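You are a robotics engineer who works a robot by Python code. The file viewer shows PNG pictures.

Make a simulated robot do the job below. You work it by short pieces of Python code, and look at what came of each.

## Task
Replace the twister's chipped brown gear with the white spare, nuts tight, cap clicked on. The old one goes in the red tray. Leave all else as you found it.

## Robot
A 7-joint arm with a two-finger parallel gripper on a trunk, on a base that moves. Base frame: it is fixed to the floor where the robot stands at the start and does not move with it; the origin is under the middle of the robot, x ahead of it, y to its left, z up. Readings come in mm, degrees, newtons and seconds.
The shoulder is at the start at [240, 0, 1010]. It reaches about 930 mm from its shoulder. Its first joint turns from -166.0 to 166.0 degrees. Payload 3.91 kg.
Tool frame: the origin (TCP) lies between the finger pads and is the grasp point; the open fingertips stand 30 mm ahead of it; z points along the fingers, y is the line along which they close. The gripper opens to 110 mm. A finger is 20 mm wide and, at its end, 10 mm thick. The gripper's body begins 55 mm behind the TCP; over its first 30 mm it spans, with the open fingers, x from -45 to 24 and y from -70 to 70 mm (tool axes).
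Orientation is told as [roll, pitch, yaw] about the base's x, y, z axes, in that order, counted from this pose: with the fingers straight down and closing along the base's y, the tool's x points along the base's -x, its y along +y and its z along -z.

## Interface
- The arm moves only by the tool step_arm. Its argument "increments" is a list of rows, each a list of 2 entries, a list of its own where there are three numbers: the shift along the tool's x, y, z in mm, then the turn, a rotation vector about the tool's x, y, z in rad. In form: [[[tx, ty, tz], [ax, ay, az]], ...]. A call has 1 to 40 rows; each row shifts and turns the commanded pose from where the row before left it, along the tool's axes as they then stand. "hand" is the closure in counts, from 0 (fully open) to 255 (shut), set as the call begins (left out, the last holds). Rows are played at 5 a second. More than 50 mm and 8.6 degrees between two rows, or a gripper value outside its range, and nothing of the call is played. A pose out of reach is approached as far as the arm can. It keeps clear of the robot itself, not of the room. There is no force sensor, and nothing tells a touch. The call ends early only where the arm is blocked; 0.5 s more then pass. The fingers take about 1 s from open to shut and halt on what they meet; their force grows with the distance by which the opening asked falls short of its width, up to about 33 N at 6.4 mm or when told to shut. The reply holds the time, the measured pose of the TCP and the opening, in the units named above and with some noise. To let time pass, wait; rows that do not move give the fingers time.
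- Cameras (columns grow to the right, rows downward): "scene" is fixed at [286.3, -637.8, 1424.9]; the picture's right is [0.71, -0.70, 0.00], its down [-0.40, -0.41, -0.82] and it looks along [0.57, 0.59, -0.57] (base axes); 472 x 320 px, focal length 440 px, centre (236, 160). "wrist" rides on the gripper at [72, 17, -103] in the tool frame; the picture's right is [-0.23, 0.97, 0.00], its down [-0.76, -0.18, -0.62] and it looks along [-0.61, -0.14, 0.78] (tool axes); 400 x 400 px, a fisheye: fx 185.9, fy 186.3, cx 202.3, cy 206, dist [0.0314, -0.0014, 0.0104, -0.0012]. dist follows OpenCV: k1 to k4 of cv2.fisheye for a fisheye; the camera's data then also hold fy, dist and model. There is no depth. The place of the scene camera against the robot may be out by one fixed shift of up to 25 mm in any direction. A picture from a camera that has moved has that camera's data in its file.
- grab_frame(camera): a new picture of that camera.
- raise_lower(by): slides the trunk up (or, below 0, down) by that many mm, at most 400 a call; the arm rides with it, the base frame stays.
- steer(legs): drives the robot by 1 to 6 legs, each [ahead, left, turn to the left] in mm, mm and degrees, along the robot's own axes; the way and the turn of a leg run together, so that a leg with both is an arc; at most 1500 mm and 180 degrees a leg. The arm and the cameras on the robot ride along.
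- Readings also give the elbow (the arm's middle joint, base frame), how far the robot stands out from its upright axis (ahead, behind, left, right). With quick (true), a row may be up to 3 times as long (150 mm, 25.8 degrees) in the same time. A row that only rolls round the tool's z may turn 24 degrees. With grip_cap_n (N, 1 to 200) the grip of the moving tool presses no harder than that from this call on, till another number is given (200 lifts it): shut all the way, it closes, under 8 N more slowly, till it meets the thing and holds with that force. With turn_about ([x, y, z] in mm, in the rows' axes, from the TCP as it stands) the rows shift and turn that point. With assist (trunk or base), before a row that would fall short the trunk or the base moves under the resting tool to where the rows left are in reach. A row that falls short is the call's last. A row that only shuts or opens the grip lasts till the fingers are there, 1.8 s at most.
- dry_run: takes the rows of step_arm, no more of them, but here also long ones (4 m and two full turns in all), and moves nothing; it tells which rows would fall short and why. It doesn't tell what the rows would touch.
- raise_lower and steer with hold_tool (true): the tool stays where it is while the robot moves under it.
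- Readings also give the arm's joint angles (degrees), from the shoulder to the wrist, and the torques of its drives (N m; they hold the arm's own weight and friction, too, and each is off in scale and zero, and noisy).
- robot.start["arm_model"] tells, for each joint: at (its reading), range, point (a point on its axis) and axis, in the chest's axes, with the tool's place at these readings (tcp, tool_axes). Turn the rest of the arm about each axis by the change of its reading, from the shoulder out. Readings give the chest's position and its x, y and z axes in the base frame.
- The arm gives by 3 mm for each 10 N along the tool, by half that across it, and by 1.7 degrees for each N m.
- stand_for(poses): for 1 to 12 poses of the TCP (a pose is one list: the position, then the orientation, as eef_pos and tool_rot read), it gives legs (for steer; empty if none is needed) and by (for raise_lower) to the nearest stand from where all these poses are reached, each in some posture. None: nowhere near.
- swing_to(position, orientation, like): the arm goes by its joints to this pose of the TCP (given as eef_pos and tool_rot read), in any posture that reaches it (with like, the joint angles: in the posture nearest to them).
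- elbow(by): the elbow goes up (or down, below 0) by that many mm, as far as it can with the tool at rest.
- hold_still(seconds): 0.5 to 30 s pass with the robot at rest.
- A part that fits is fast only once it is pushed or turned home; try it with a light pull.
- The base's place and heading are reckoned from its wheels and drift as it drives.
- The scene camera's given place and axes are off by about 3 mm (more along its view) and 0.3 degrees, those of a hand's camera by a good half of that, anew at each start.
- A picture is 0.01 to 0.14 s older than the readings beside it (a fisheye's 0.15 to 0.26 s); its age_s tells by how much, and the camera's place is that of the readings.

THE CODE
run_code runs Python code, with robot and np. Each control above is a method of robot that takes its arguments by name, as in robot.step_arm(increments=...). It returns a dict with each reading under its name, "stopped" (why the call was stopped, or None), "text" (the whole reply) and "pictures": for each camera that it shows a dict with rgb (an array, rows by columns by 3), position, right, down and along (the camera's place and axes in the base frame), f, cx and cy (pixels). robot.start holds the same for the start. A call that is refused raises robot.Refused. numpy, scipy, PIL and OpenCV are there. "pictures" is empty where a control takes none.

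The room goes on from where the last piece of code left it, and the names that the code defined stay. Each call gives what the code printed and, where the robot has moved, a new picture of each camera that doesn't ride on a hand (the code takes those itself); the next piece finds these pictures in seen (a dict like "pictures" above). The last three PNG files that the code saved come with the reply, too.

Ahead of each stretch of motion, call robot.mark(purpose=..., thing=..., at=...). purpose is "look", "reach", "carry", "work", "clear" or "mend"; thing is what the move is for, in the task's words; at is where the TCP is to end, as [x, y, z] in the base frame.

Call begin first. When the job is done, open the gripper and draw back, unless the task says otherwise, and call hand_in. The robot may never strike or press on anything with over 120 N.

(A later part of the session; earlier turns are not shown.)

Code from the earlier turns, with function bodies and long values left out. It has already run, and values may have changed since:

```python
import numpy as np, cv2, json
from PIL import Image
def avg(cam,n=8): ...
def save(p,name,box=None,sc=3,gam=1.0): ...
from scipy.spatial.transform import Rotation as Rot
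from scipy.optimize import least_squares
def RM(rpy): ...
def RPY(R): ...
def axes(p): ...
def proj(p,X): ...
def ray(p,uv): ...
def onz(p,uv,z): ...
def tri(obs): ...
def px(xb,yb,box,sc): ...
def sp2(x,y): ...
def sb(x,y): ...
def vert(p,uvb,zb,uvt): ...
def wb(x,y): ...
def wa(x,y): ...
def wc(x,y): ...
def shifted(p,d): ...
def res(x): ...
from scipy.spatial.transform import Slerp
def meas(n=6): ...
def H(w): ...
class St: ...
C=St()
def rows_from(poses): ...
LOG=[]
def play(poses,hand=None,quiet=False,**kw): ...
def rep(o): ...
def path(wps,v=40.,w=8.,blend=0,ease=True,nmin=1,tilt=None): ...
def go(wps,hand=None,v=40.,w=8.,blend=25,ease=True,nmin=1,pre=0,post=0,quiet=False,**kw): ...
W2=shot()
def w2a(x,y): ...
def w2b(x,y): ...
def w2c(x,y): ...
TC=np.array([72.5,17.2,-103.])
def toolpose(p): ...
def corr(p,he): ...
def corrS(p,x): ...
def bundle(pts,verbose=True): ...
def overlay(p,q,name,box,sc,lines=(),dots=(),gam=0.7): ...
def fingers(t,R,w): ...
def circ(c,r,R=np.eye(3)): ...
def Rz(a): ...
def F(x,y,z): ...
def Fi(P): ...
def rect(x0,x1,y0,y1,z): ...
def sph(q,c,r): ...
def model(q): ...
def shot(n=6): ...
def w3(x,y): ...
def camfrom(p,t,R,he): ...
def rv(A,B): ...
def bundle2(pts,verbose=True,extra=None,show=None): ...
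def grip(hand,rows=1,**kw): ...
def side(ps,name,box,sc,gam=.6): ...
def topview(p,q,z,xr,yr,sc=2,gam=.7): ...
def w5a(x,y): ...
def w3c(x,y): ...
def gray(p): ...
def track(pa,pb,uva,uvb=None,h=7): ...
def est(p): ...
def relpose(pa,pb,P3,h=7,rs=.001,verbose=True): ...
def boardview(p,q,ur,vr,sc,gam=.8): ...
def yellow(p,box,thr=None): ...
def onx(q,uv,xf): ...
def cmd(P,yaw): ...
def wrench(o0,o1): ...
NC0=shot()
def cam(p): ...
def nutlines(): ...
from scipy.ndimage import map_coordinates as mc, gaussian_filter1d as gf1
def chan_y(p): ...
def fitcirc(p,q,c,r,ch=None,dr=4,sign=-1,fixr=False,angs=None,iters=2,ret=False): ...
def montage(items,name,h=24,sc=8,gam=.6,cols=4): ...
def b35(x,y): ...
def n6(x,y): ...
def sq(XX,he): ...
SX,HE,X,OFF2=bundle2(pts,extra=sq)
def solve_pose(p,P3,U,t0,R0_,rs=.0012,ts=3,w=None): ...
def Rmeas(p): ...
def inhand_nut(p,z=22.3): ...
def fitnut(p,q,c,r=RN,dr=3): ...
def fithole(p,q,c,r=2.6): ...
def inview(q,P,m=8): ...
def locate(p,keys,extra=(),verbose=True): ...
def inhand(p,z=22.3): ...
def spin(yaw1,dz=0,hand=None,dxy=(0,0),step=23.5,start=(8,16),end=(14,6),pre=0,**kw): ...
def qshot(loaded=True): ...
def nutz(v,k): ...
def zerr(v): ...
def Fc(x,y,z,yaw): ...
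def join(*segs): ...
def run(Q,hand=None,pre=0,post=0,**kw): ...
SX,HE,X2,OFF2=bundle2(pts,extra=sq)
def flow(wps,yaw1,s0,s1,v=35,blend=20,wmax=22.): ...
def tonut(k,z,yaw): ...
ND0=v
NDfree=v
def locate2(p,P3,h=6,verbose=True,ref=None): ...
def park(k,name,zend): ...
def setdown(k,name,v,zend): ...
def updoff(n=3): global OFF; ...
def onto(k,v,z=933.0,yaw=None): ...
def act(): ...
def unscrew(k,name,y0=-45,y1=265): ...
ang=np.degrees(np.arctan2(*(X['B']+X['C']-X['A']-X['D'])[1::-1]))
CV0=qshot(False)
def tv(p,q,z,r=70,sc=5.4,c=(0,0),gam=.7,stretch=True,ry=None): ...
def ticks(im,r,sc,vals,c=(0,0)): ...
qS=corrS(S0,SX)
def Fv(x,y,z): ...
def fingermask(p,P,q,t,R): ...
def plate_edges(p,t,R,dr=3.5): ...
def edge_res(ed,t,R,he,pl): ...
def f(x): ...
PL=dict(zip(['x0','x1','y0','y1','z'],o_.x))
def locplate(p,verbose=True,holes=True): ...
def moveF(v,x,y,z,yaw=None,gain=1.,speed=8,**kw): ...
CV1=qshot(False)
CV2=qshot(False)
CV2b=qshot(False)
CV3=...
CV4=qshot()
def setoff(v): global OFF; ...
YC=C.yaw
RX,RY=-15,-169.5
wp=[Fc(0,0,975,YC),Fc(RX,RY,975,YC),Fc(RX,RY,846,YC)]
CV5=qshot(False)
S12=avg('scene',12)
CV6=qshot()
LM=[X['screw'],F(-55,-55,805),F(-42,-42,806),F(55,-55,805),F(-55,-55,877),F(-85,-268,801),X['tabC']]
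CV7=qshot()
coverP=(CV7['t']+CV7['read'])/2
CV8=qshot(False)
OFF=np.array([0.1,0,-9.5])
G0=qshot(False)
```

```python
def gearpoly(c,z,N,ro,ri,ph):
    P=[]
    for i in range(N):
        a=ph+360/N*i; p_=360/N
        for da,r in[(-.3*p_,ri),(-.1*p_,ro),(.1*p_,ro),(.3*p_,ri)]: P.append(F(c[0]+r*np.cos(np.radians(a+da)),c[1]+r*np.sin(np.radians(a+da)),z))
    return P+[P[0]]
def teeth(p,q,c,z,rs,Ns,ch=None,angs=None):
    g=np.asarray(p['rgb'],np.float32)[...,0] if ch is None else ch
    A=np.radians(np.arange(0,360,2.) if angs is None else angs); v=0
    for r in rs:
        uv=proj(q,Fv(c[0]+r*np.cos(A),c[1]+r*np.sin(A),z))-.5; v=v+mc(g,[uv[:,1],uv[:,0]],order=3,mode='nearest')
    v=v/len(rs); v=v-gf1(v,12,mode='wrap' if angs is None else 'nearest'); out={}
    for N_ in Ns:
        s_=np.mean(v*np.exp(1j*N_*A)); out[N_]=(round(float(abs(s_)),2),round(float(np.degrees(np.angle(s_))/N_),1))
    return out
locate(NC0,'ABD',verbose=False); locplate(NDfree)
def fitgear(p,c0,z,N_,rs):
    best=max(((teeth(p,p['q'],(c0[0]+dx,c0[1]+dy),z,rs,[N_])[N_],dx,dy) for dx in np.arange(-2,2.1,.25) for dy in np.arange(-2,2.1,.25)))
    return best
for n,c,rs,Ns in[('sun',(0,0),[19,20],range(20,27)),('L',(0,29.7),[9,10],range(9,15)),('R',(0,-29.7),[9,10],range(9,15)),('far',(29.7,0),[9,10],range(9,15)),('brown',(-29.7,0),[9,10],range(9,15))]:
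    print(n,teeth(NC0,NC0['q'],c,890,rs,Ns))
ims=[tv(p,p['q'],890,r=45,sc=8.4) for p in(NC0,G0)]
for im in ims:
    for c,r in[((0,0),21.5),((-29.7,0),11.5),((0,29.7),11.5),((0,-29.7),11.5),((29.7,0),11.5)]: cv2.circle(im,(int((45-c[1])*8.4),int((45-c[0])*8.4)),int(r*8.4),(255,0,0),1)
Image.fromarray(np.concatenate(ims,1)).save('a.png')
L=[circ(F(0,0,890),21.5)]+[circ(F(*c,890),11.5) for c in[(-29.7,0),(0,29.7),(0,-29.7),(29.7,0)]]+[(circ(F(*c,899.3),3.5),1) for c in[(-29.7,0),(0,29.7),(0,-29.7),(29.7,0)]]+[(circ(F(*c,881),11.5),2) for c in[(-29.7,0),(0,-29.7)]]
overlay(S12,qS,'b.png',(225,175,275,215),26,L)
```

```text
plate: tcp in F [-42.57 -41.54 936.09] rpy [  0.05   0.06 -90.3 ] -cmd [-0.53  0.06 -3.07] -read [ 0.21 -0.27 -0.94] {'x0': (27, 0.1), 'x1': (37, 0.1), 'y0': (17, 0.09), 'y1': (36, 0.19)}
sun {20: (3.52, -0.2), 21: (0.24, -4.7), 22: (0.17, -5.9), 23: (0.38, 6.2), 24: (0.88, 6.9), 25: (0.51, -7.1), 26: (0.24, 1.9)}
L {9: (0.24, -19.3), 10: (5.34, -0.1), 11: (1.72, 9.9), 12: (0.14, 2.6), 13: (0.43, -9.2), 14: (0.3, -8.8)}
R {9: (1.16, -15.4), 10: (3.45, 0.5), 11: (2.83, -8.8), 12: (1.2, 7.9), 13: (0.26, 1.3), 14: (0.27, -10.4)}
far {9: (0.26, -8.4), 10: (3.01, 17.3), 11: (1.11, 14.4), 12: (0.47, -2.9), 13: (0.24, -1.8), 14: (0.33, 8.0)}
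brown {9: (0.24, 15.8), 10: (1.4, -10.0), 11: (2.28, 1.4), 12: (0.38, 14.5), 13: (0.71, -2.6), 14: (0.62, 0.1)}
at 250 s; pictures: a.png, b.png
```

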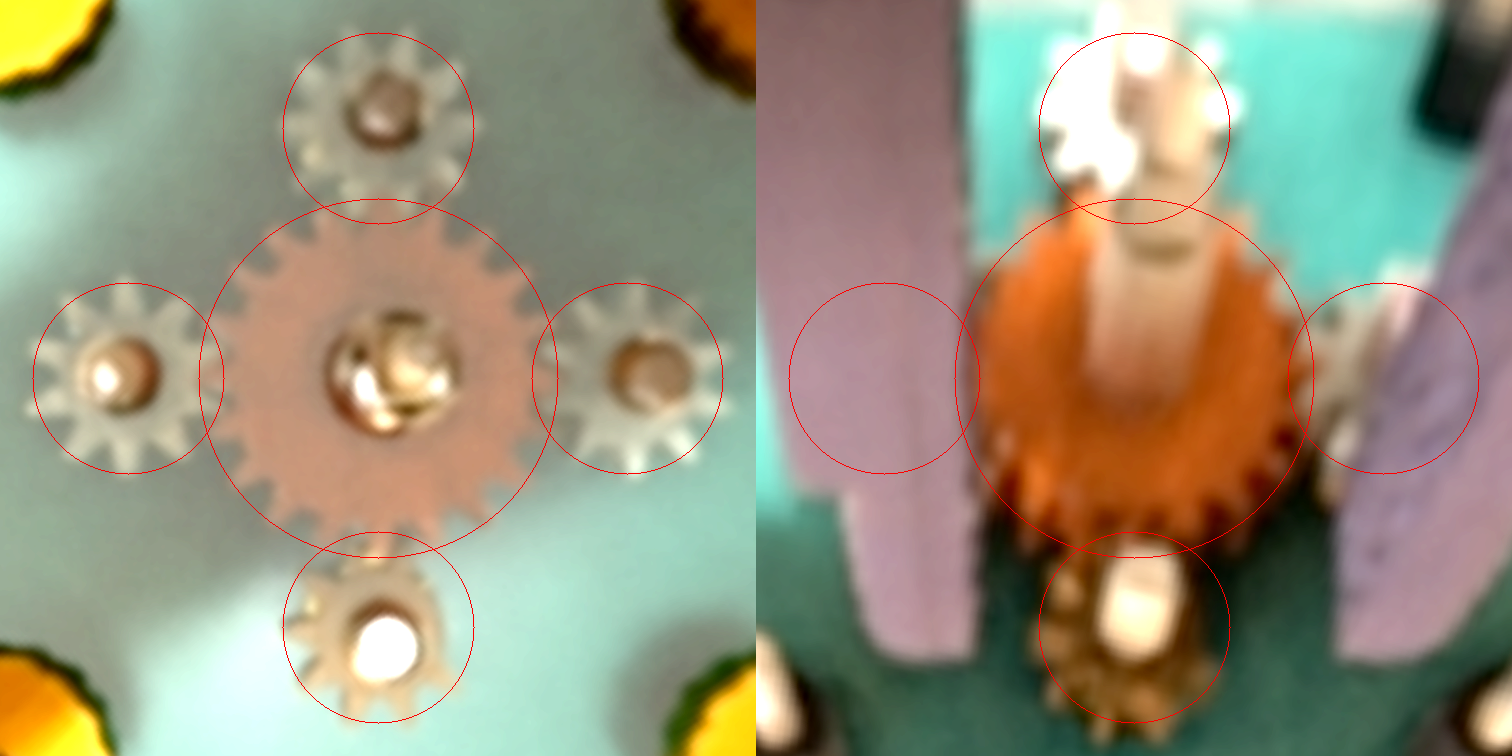

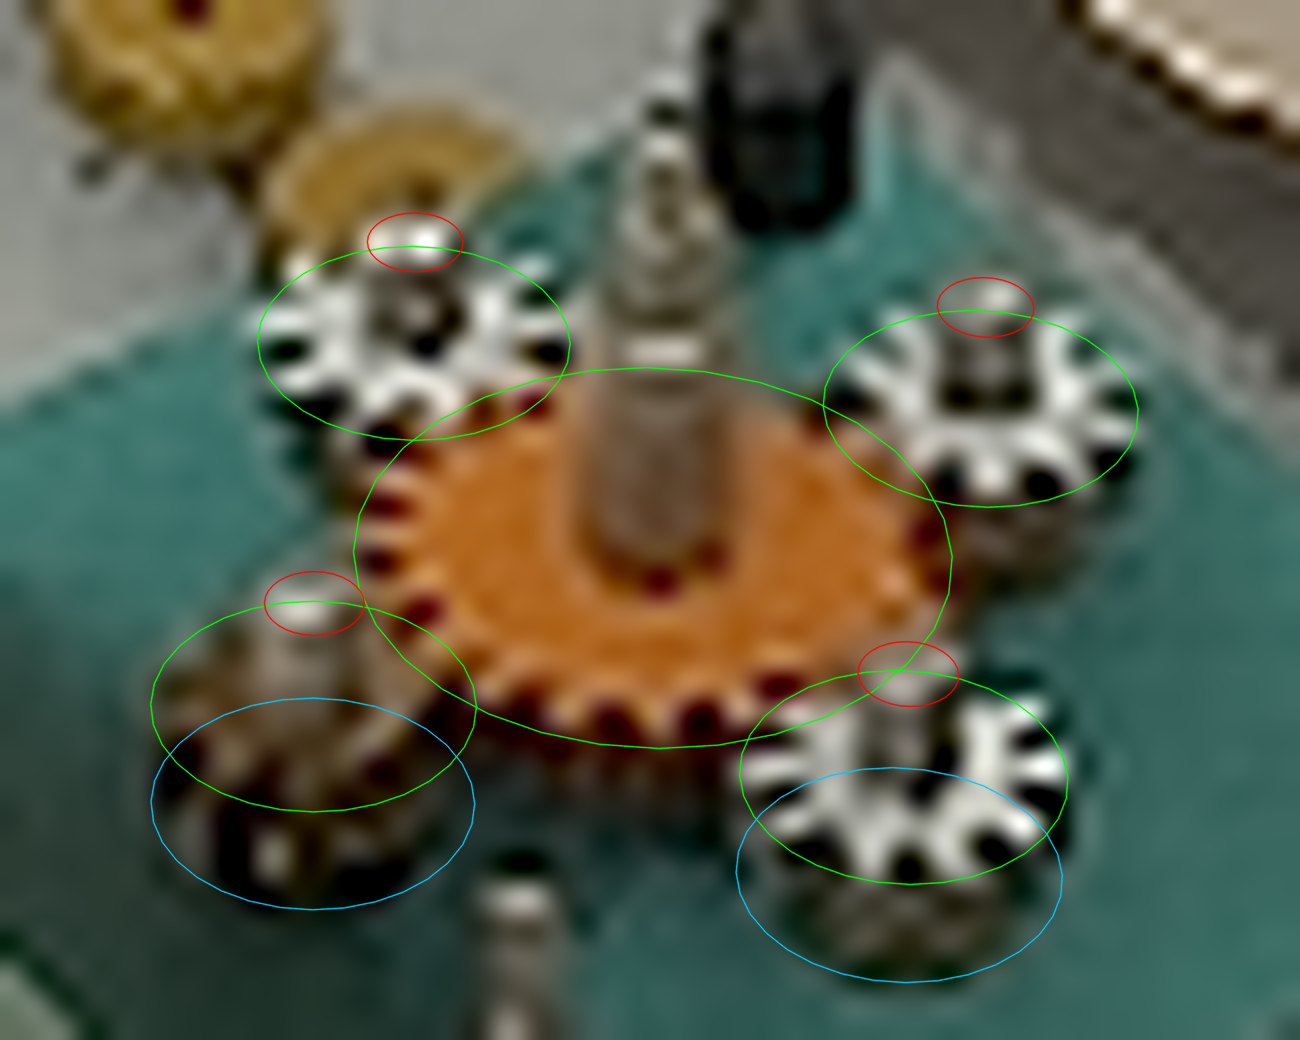

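```python
def fithole2(p,q,P,r):
    c,rr,inl=fitcirc(p,q,P,r,ch=(np.asarray(p['rgb'],np.float32)[...,0]*1.0-np.asarray(p['rgb'],np.float32)[...,2]*.8),dr=2.5,sign=1); return c,rr,inl
for k in('h1','h2','h3','h4'):
    cs=[]
    for p in(CV0,CV1,CV2,CV2b,CV3,CV4,ND0):
        if inview(p['q'],X[k],12):
            c,rr,inl=fithole2(p,p['q'],X[k],6.)
            if inl>35: cs.append(c)
    cs=np.array(cs); print(k,len(cs),np.median(cs,0)-X[k],cs.std(0)); X[k+'b']=np.median(cs,0)
def locplate(p,verbose=True,holes=True):
    t0=(p['t']+p['read'])/2; R00=Rmeas(p); t,R=t0,R00
    for it in range(3):
        ed=plate_edges(p,t,R,dr=3.5 if it==0 else 2.2); q=camfrom(p,t,R,HE); PP=[];U=[]
        if holes:
            for k in('h1b','h2b','h3b','h4b'):
                if inview(q,X[k],12) and fingermask(p,X[k][None],q,t,R)[0]:
                    c,rr,inl=fithole2(p,q,X[k],6.)
                    if inl>35: PP.append(X[k]);U.append(proj(q,c)[0])
        def f(x):
            Rn=Rot.from_rotvec(x[3:]/300).as_matrix()@R00
            h=(proj(camfrom(p,t0+x[:3],Rn,HE),PP)-U).ravel()/.3 if PP else []
            return np.r_[edge_res(ed,t0+x[:3],Rn,HE,PL)/.25/2 if ed else [],x[:3]/1.5,x[3:5]/300/.001,x[5]/300/.003,h]
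        o=least_squares(f,np.r_[t-t0,rv(R,R00)*300],loss='cauchy',f_scale=.7); t=t0+o.x[:3]; R=Rot.from_rotvec(o.x[3:]/300).as_matrix()@R00
    p['bt'],p['bR']=t,R; p['q']=camfrom(p,t,R,HE); r=edge_res(ed,t,R,HE,PL) if ed else []
    if verbose: print('plate: tcp in F',Fi(t),'rpy',(RPY(R)-[0,0,ang]+180)%360-180,'-cmd',t-p['cp'],'-read',t-t0,{k:(sum(e[0]==k for e in ed),round(float(np.median([abs(x) for x,e in zip(r,ed) if e[0]==k])),2)) for k in sorted(set(e[0] for e in ed))},'holes',o.fun[len(o.fun)-2*len(PP):]*.3)
    return t,R
locplate(CV3); locplate(G0)
o=moveF(G0,-30,0,922.8,ang,speed=8,hand=H(22))
G1=qshot(False); locplate(G1)
L=[circ(F(-30,0,899.5),3.5),(gearpoly((-30,0),891,10,12,7.5,18),1),(gearpoly((0,0),891,20,22,17.5,0),2)]
overlay(G1,G1['q'],'a.png',(160,135,250,230),12,L); save(G1,'b.png',(160,135,250,230),12,.6)
```

```text
h1 6 [-0.28  0.21  0.  ] [0.2  0.22 0.  ]
h2 6 [-0.41  0.67  0.  ] [0.17 0.14 0.  ]
h3 7 [-0.09  0.36  0.  ] [0.12 0.08 0.  ]
h4 7 [-0.58 -0.27  0.  ] [0.13 0.14 0.  ]
plate: tcp in F [  0.29  -0.54 918.22] rpy [-0.06 -0.08  0.06] -cmd [ 0.39 -0.03 -9.22] -read [0.03 0.28 0.13] {'x1': (32, 0.18), 'y0': (21, 0.09), 'y1': (18, 0.11)} holes [ 0.   -0.05  0.01  0.01 -0.04 -0.04]
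plate: tcp in F [-33.32  -0.05 940.17] rpy [-0.06 -0.05 -0.04] -cmd [-1.21  0.17 -9.33] -read [-0.48 -0.1   1.  ] {'y0': (5, 0.05), 'y1': (27, 0.18)} holes [-0.03  0.14 -0.06 -0.09 -0.05 -0.05 -0.27  0.01]
t 250.8 pos [713.0, -194.8, 923.8] rot [0.0, 0.0, -9.9] err [ 0.53 -0.73 -8.33] [ 0.    0.   -0.14] grip 22.1 
   q [-60.2, 99.1, 75.5, 125.1, 74.3, 96.4, 122.8] tq [-0.19, 13.71, -7.0, -1.68, 0.0, -0.08, -0.02] chest z 1013.6
plate: tcp in F [-28.78  -0.52 922.57] rpy [ 0.01 -0.05  0.01] -cmd [-0.1  -0.54 -9.56] -read [ 0.17  0.01 -0.07] {'y0': (9, 0.11), 'y1': (43, 0.1)} holes [-0.04  0.1  -0.07  0.01 -0.03 -0.03 -0.23 -0.05]
at 251 s; pictures: scene, a.png, b.png
```

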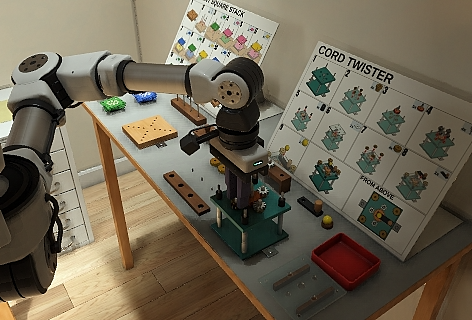

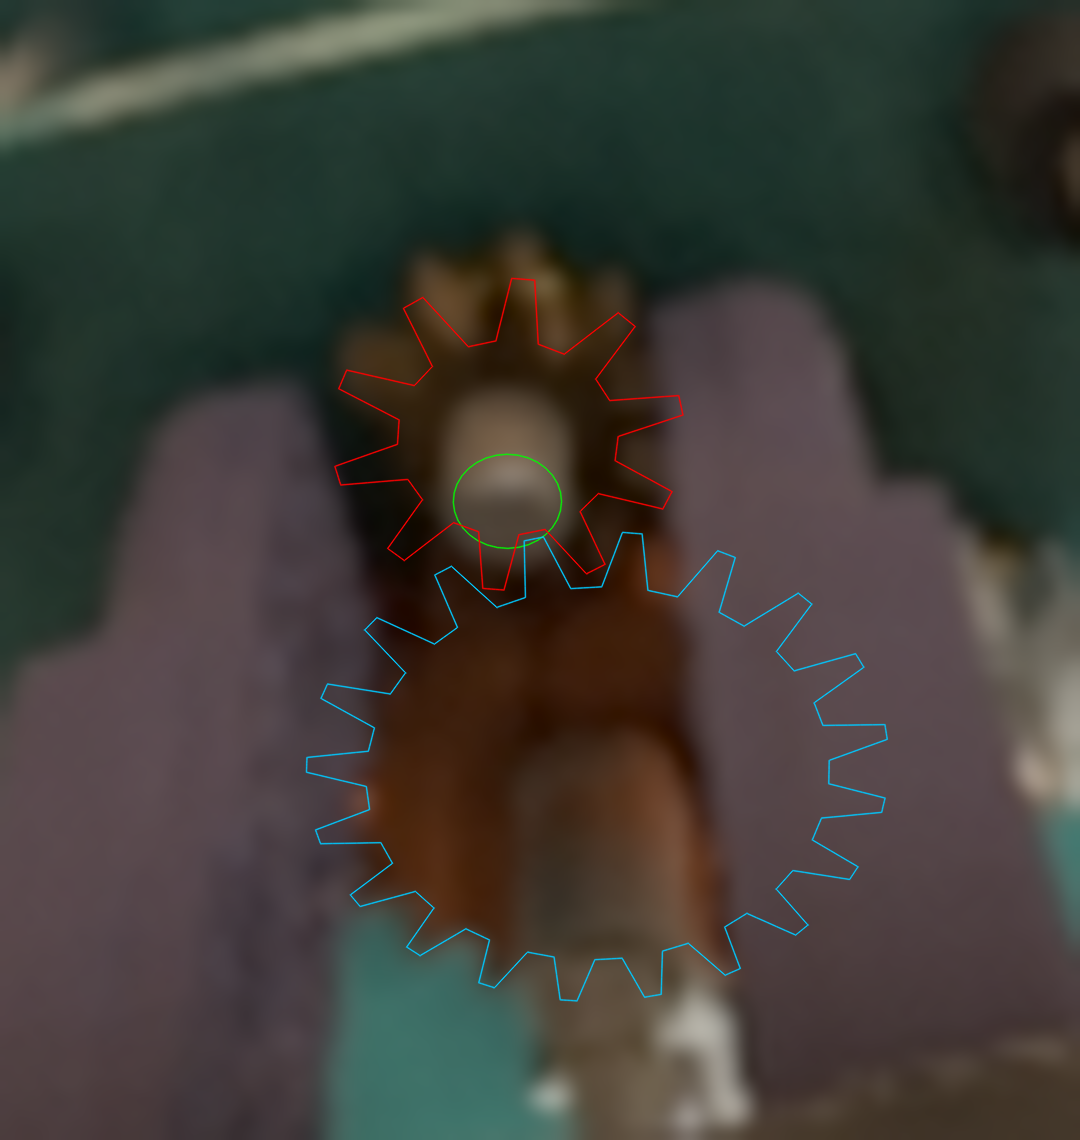

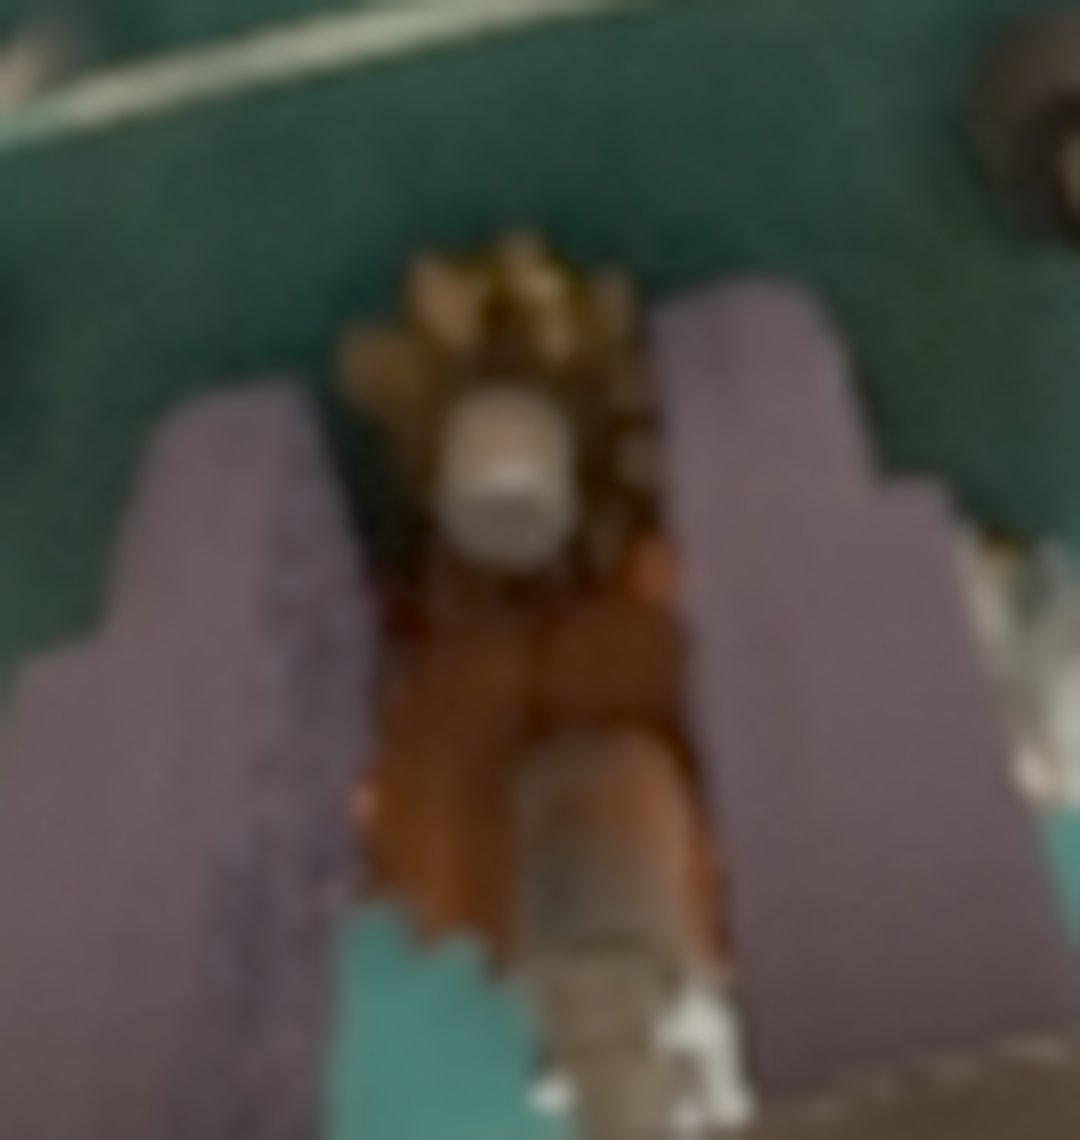

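```python
robot.mark(purpose='work',thing='chipped brown gear',at=list(F(-29,0,940)))
o=grip(255,rows=2)
G2=qshot(); locplate(G2)
o=go([(C.p[0],C.p[1]+.4,C.p[2]+16,C.yaw)],v=3.5,post=2)
G3=qshot(); locplate(G3); print(wrench(LOG[-2][2],LOG[-1][2]))
side([G2,G3],'b.png',(165,130,240,215),10,.55)
S13=avg('scene',12); save(S13,'a.png',(205,160,297,250),13,.6)
```

```text
t 252.0 pos [713.0, -194.8, 923.8] rot [0.0, 0.0, -9.9] err [ 0.53 -0.73 -8.33] [ 0.    0.   -0.14] grip 6.7 
   q [-60.2, 99.1, 75.5, 125.1, 74.3, 96.4, 122.8] tq [0.03, 14.24, -6.84, -1.7, 0.06, -0.11, -0.09] chest z 1013.6
plate: tcp in F [-29.36  -0.2  922.61] rpy [ 0.02 -0.07 -0.04] -cmd [-0.62 -0.13 -9.52] -read [-0.3   0.42 -0.04] {'y0': (20, 0.09), 'y1': (43, 0.1)} holes [ 0.05 -0.04 -0.13 -0.01 -0.13  0.03 -0.24  0.01]
t 253.9 pos [713.6, -193.8, 940.1] rot [0.0, 0.0, -9.9] err [ 1.13 -0.13 -8.03] [ 0.    0.   -0.14] grip 6.7 
   q [-60.2, 100.2, 73.5, 124.1, 72.3, 97.6, 123.2] tq [0.08, 14.32, -7.22, -1.69, 0.1, -0.09, -0.1] chest z 1013.6
plate: tcp in F [-28.71   0.88 938.89] rpy [-0.   -0.03  0.03] -cmd [ 0.21  0.42 -9.24] -read [-0.6   0.78 -0.52] {'x1': (2, 0.28), 'y0': (21, 0.11), 'y1': (49, 0.1)} holes [ 0.03  0.08  0.03  0.02 -0.13  0.03 -0.23 -0.05]
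[ 0.05  0.08 -0.38  0.01  0.04  0.02 -0.01]
at 254 s; pictures: scene, b.png, a.png
```

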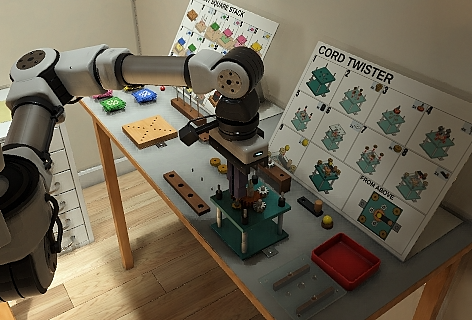

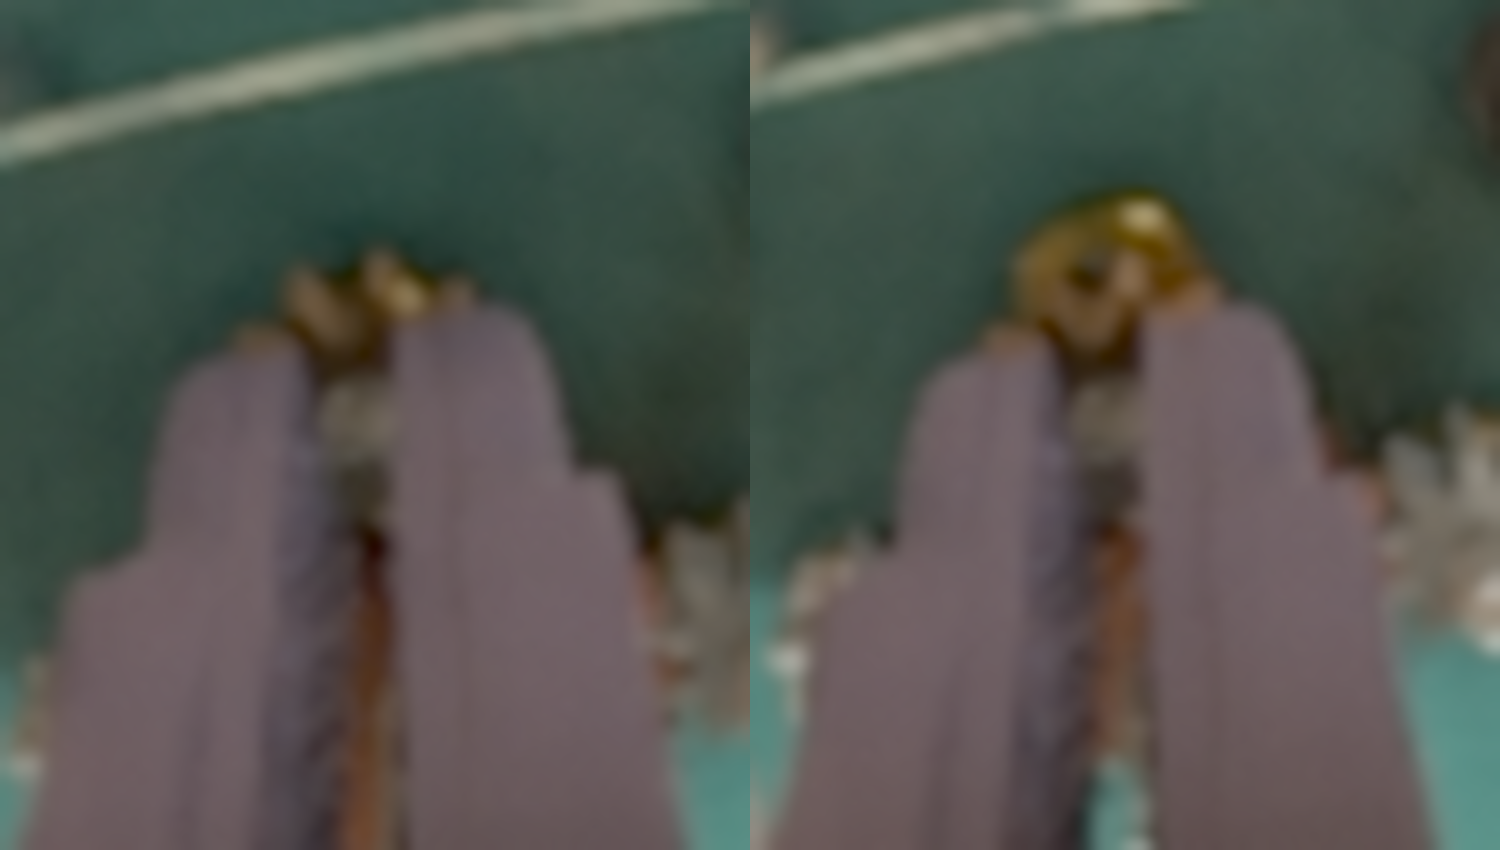

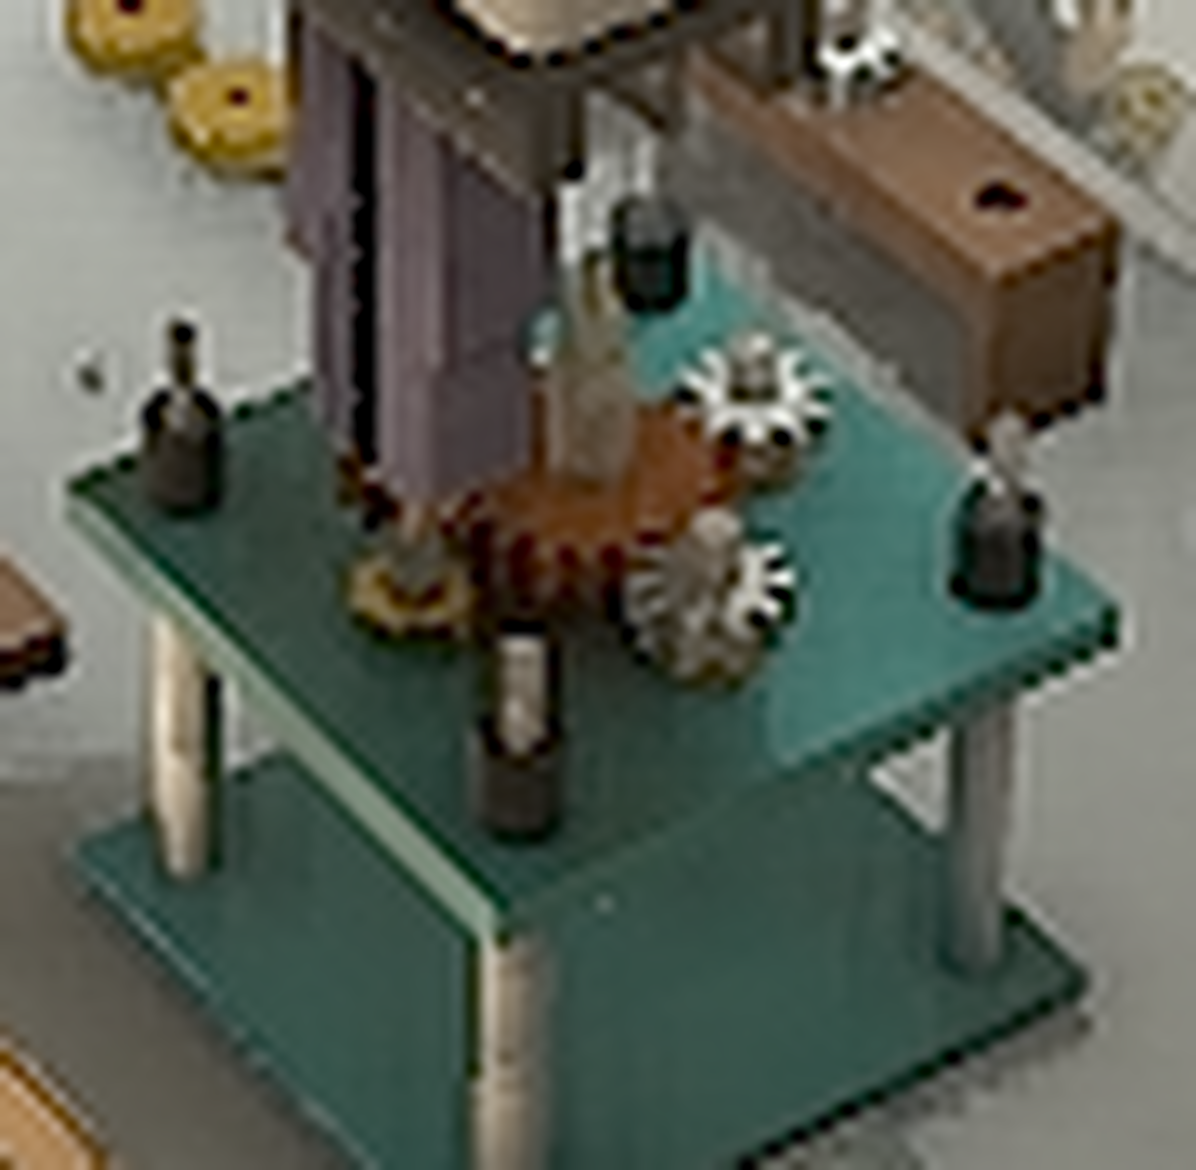

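```python
robot.mark(purpose='carry',thing='chipped brown gear',at=list(F(100,-165,860)))
o=go([(C.p[0]-.3,C.p[1]-.6,C.p[2]+28,C.yaw)],v=6,post=2)
G4=qshot(False); locplate(G4)
side([G3,G4],'b.png',(165,120,240,205),10,.55)
S14=avg('scene',12); save(S14,'a.png',(215,155,270,220),18,.55)
```

```text
t 255.8 pos [712.4, -193.1, 967.2] rot [0.0, 0.0, -9.9] err [ 0.23  1.17 -8.93] [ 0.    0.   -0.14] grip 6.7 
   q [-59.8, 102.0, 70.3, 122.3, 69.2, 99.7, 123.5] tq [0.22, 13.79, -6.67, -2.34, 0.05, -0.12, -0.05] chest z 1013.6
plate: tcp in F [-29.22   0.27 967.37] rpy [-0.   -0.03 -0.03] -cmd [-0.09  0.51 -8.76] -read [-0.1  -0.28  1.  ] {'x1': (5, 0.39), 'y0': (20, 0.1), 'y1': (49, 0.1)} holes [ 0.07  0.16  0.01 -0.02 -0.22 -0.12 -0.43 -0.01]
at 256 s; pictures: scene, b.png, a.png
```

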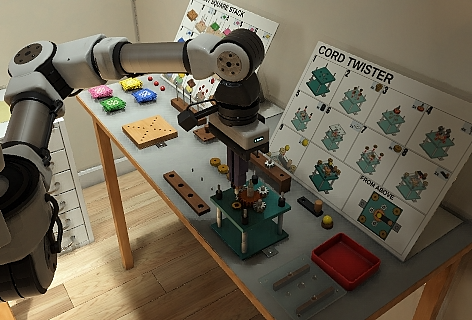

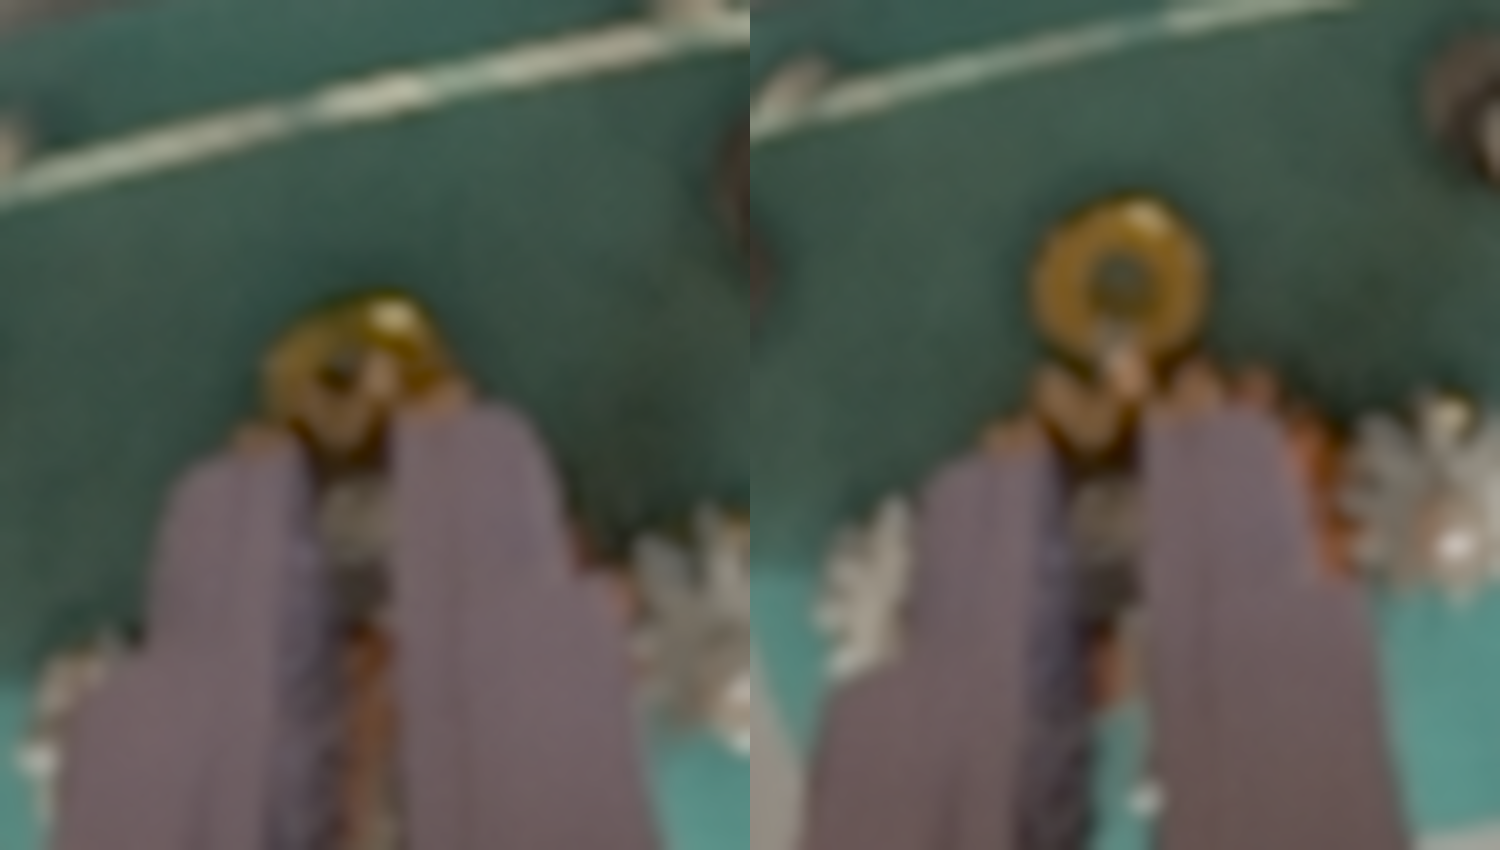

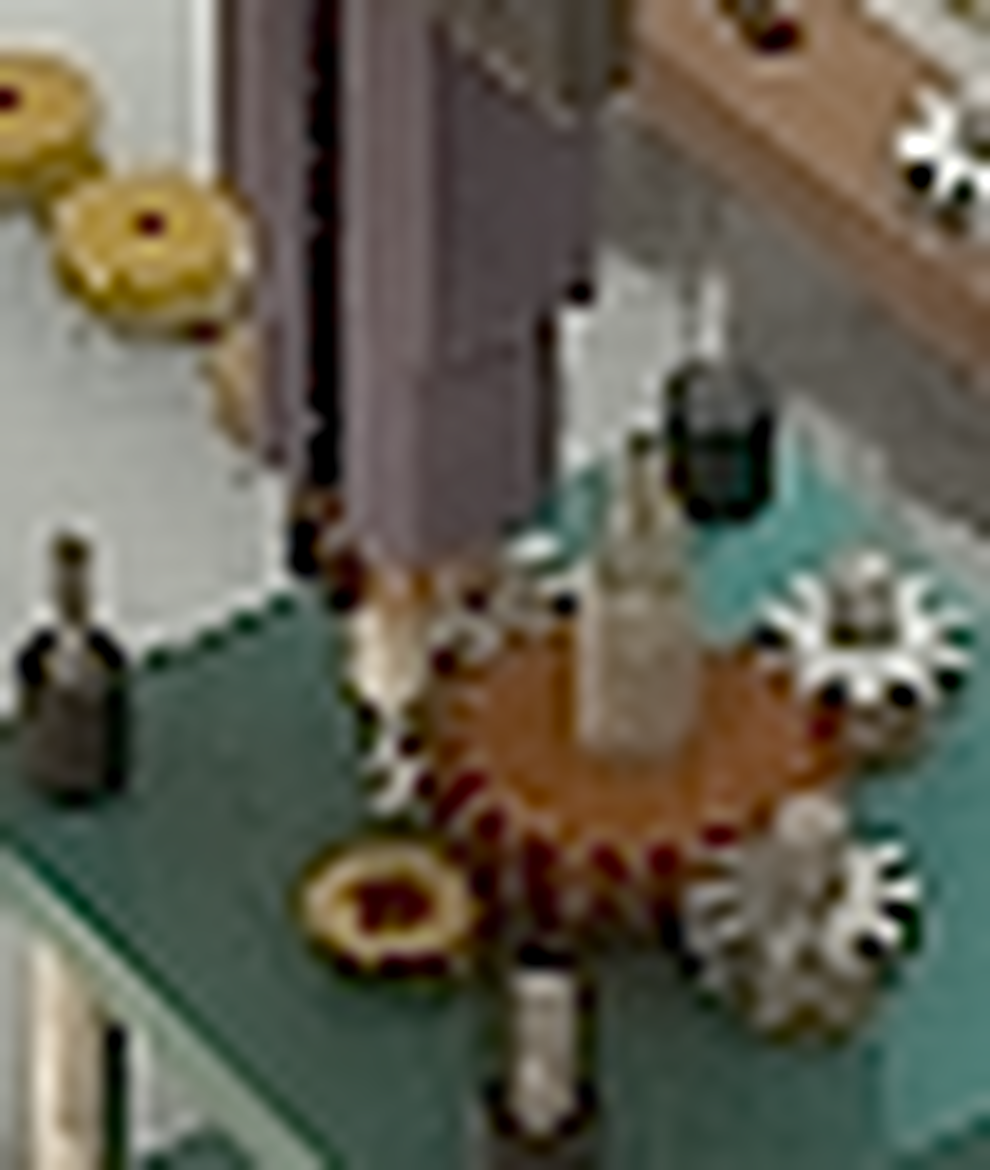

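```python
for a,b in[((972,795),(680,440)),((1150,678),(292,652)),((1385,848),(120,262)),((1197,978),(490,22))]:
    P,e=tri([(qS,sp2(*a)),(W2['q'],w2b(*b))]); print(Fi(P),e)
P,e=tri([(qS,sp2(1143,735)),(W2['q'],w2b(318,622))]); print('floor',Fi(P),e)
c,r,inl=fitcirc(G4,G4['q'],F(-30,0,881),8.5,angs=ang+np.arange(50,311,5.)); print('bush outer',Fi(c),r,inl)
c2,r2,inl=fitcirc(G4,G4['q'],F(-30,0,881),4,sign=1,dr=2,angs=ang+np.arange(40,321,5.)); print('bush hole',Fi(c2),r2,inl)
print(tri([(G4['q'],proj(G4['q'],c)[0]),(qS,px(391,903,(215,155),18))]),Fi(tri([(G4['q'],proj(G4['q'],c)[0]),(qS,px(391,903,(215,155),18))])[0]))
setoff(G4)
def interp(keys,v=30,w=7.5,blend=.3):
    """keys: list of (pos,R) from the present pose; smooth rows"""
    K=[(C.p.copy(),C.R.copy())]+keys; P=np.array([k[0] for k in K]); sl=Slerp(range(len(K)),Rot.from_matrix([k[1] for k in K]))
    u=np.linspace(0,len(K)-1,200*(len(K)-1)+1); PP=np.array([np.interp(u,range(len(K)),P[:,i]) for i in range(3)]).T
    RV=(sl(u)*Rot.from_matrix(C.R).inv()).as_rotvec(); pad=300
    def sm(A):
        B=np.r_[2*A[0]-A[pad:0:-1],A,2*A[-1]-A[-2:-pad-2:-1]] if len(A)>pad+1 else A
        return gf1(B,200*blend/2,axis=0)[pad:-pad] if len(A)>pad+1 else A
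    PP=sm(PP);RV=sm(RV)
    T=np.r_[0,np.cumsum(np.maximum(np.linalg.norm(np.diff(PP,axis=0),axis=1)/v,np.degrees(np.linalg.norm(np.diff(RV,axis=0),axis=1))/w)+1e-9)]
    n=int(np.ceil(T[-1]+1.8)); wt=np.ones(n); wt[0]=.5; wt[-1]=.25; wt[-2]=.6; tt=np.cumsum(wt)/wt.sum()*T[-1]
    return [(np.array([np.interp(t,T,PP[:,i]) for i in range(3)]),Rot.from_rotvec([np.interp(t,T,RV[:,i]) for i in range(3)]).as_matrix()@C.R) for t in tt]
tilt=40; Rt=Rot.from_rotvec(-np.radians(tilt)*(Rz(ang)@[0,1,0])).as_matrix()@RM([0,0,ang]); print(Rt[:,2]@Rz(ang))
tip=F(115,-165,806); Pend=tip-74*Rt[:,2]; print('tcp',Fi(Pend),'cam',Fi(Pend+Rt@TC),'body',[Fi(Pend+Rt@np.array(a)) for a in[(24,70,-55),(24,70,-85),(10,0,30),(10,0,0)]])
keys=[(F(-30,0,1010)-OFF,C.R.copy()),(F(45,-165,1000)-OFF,Rot.from_rotvec(-np.radians(25)*(Rz(ang)@[0,1,0])).as_matrix()@RM([0,0,ang])),(Pend+[0,0,12]-OFF,Rt)]
poses=interp(keys); print(np.array([Fi(p+OFF+74*R[:,2]) for p,R in poses]))
print(robot.dry_run(increments=rows_from(poses))['text'])
```

```text
[  45.15 -128.23  824.61] [0.98, 0.98]
[ 129.65 -121.28  821.24] [0.21, 0.21]
[ 136.89 -210.56  819.58] [0.37, 0.37]
[  52.96 -215.13  823.83] [1.59, 1.59]
floor [ 128.45 -126.49  802.93] [2.75, 2.75]
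bush outer [-29.74   0.18 881.  ] 8.814661858742111 47
bush hole [-29.55   0.24 881.  ] 4.134962694550057 55
(array([ 711.08, -193.56,  882.63]), [0.1, 0.1]) [-30.24   0.3  882.63]
OFF [-0.09  0.51 -8.76]
[ 0.64 -0.   -0.77]
tcp [  67.43 -165.    862.69] cam [ -54.31 -147.8   894.99] body [array([ 13.7 , -95.  , 889.39]), array([ -5.59, -95.  , 912.37]), array([  79.06, -165.  ,  833.28]), array([  59.77, -165.  ,  856.26])]
[[ -29.48    0.18  907.96]
 [ -24.59   -8.21  932.49]
 [  -7.42  -34.72  933.95]
 [   9.79  -61.27  933.24]
 [  26.95  -87.81  932.66]
 [  44.06 -114.34  932.29]
 [  61.42 -140.6   930.7 ]
 [  78.94 -161.36  918.29]
 [  89.94 -164.91  892.63]
 [  98.9  -165.    866.25]
 [ 107.67 -165.    840.08]
 [ 112.86 -165.    824.48]
 [ 115.   -165.    818.  ]]
every row is in reach
at 256 s; pictures: scene
```

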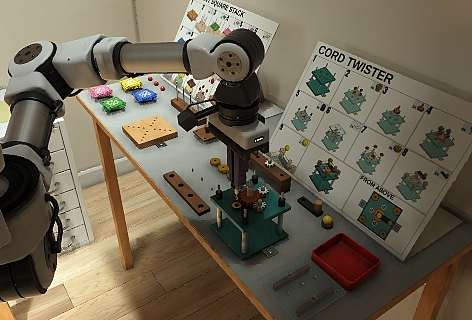

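```python
robot.mark(purpose='carry',thing='chipped brown gear',at=list(Pend))
pe=poses[-1][0]; poses2=poses+[(pe-[0,0,d],Rt) for d in(5,9,11.5,12,12)]
o=play(poses2)
G5=qshot(); print(Fi((G5['t']+G5['read'])/2))
save(G5,'b.png',(100,60,320,250),6,.6)
S15=avg('scene',8); save(S15,'a.png',(280,200,400,310),10,.6)
```

```text
t 259.5 pos [780.1, -373.7, 862.4] rot [0.2, -39.9, -10.3] err [ 0.99 -0.05 -9.05] [ 0.17  0.07 -0.32] grip 6.7 
   q [-35.2, 101.8, 93.9, 130.9, 124.2, 78.8, 87.2] tq [0.6, 13.93, -7.08, -1.14, 0.87, -0.06, -0.08] chest z 1010.9
[  67.98 -165.77  862.28]
at 260 s; pictures: scene, b.png, a.png
```

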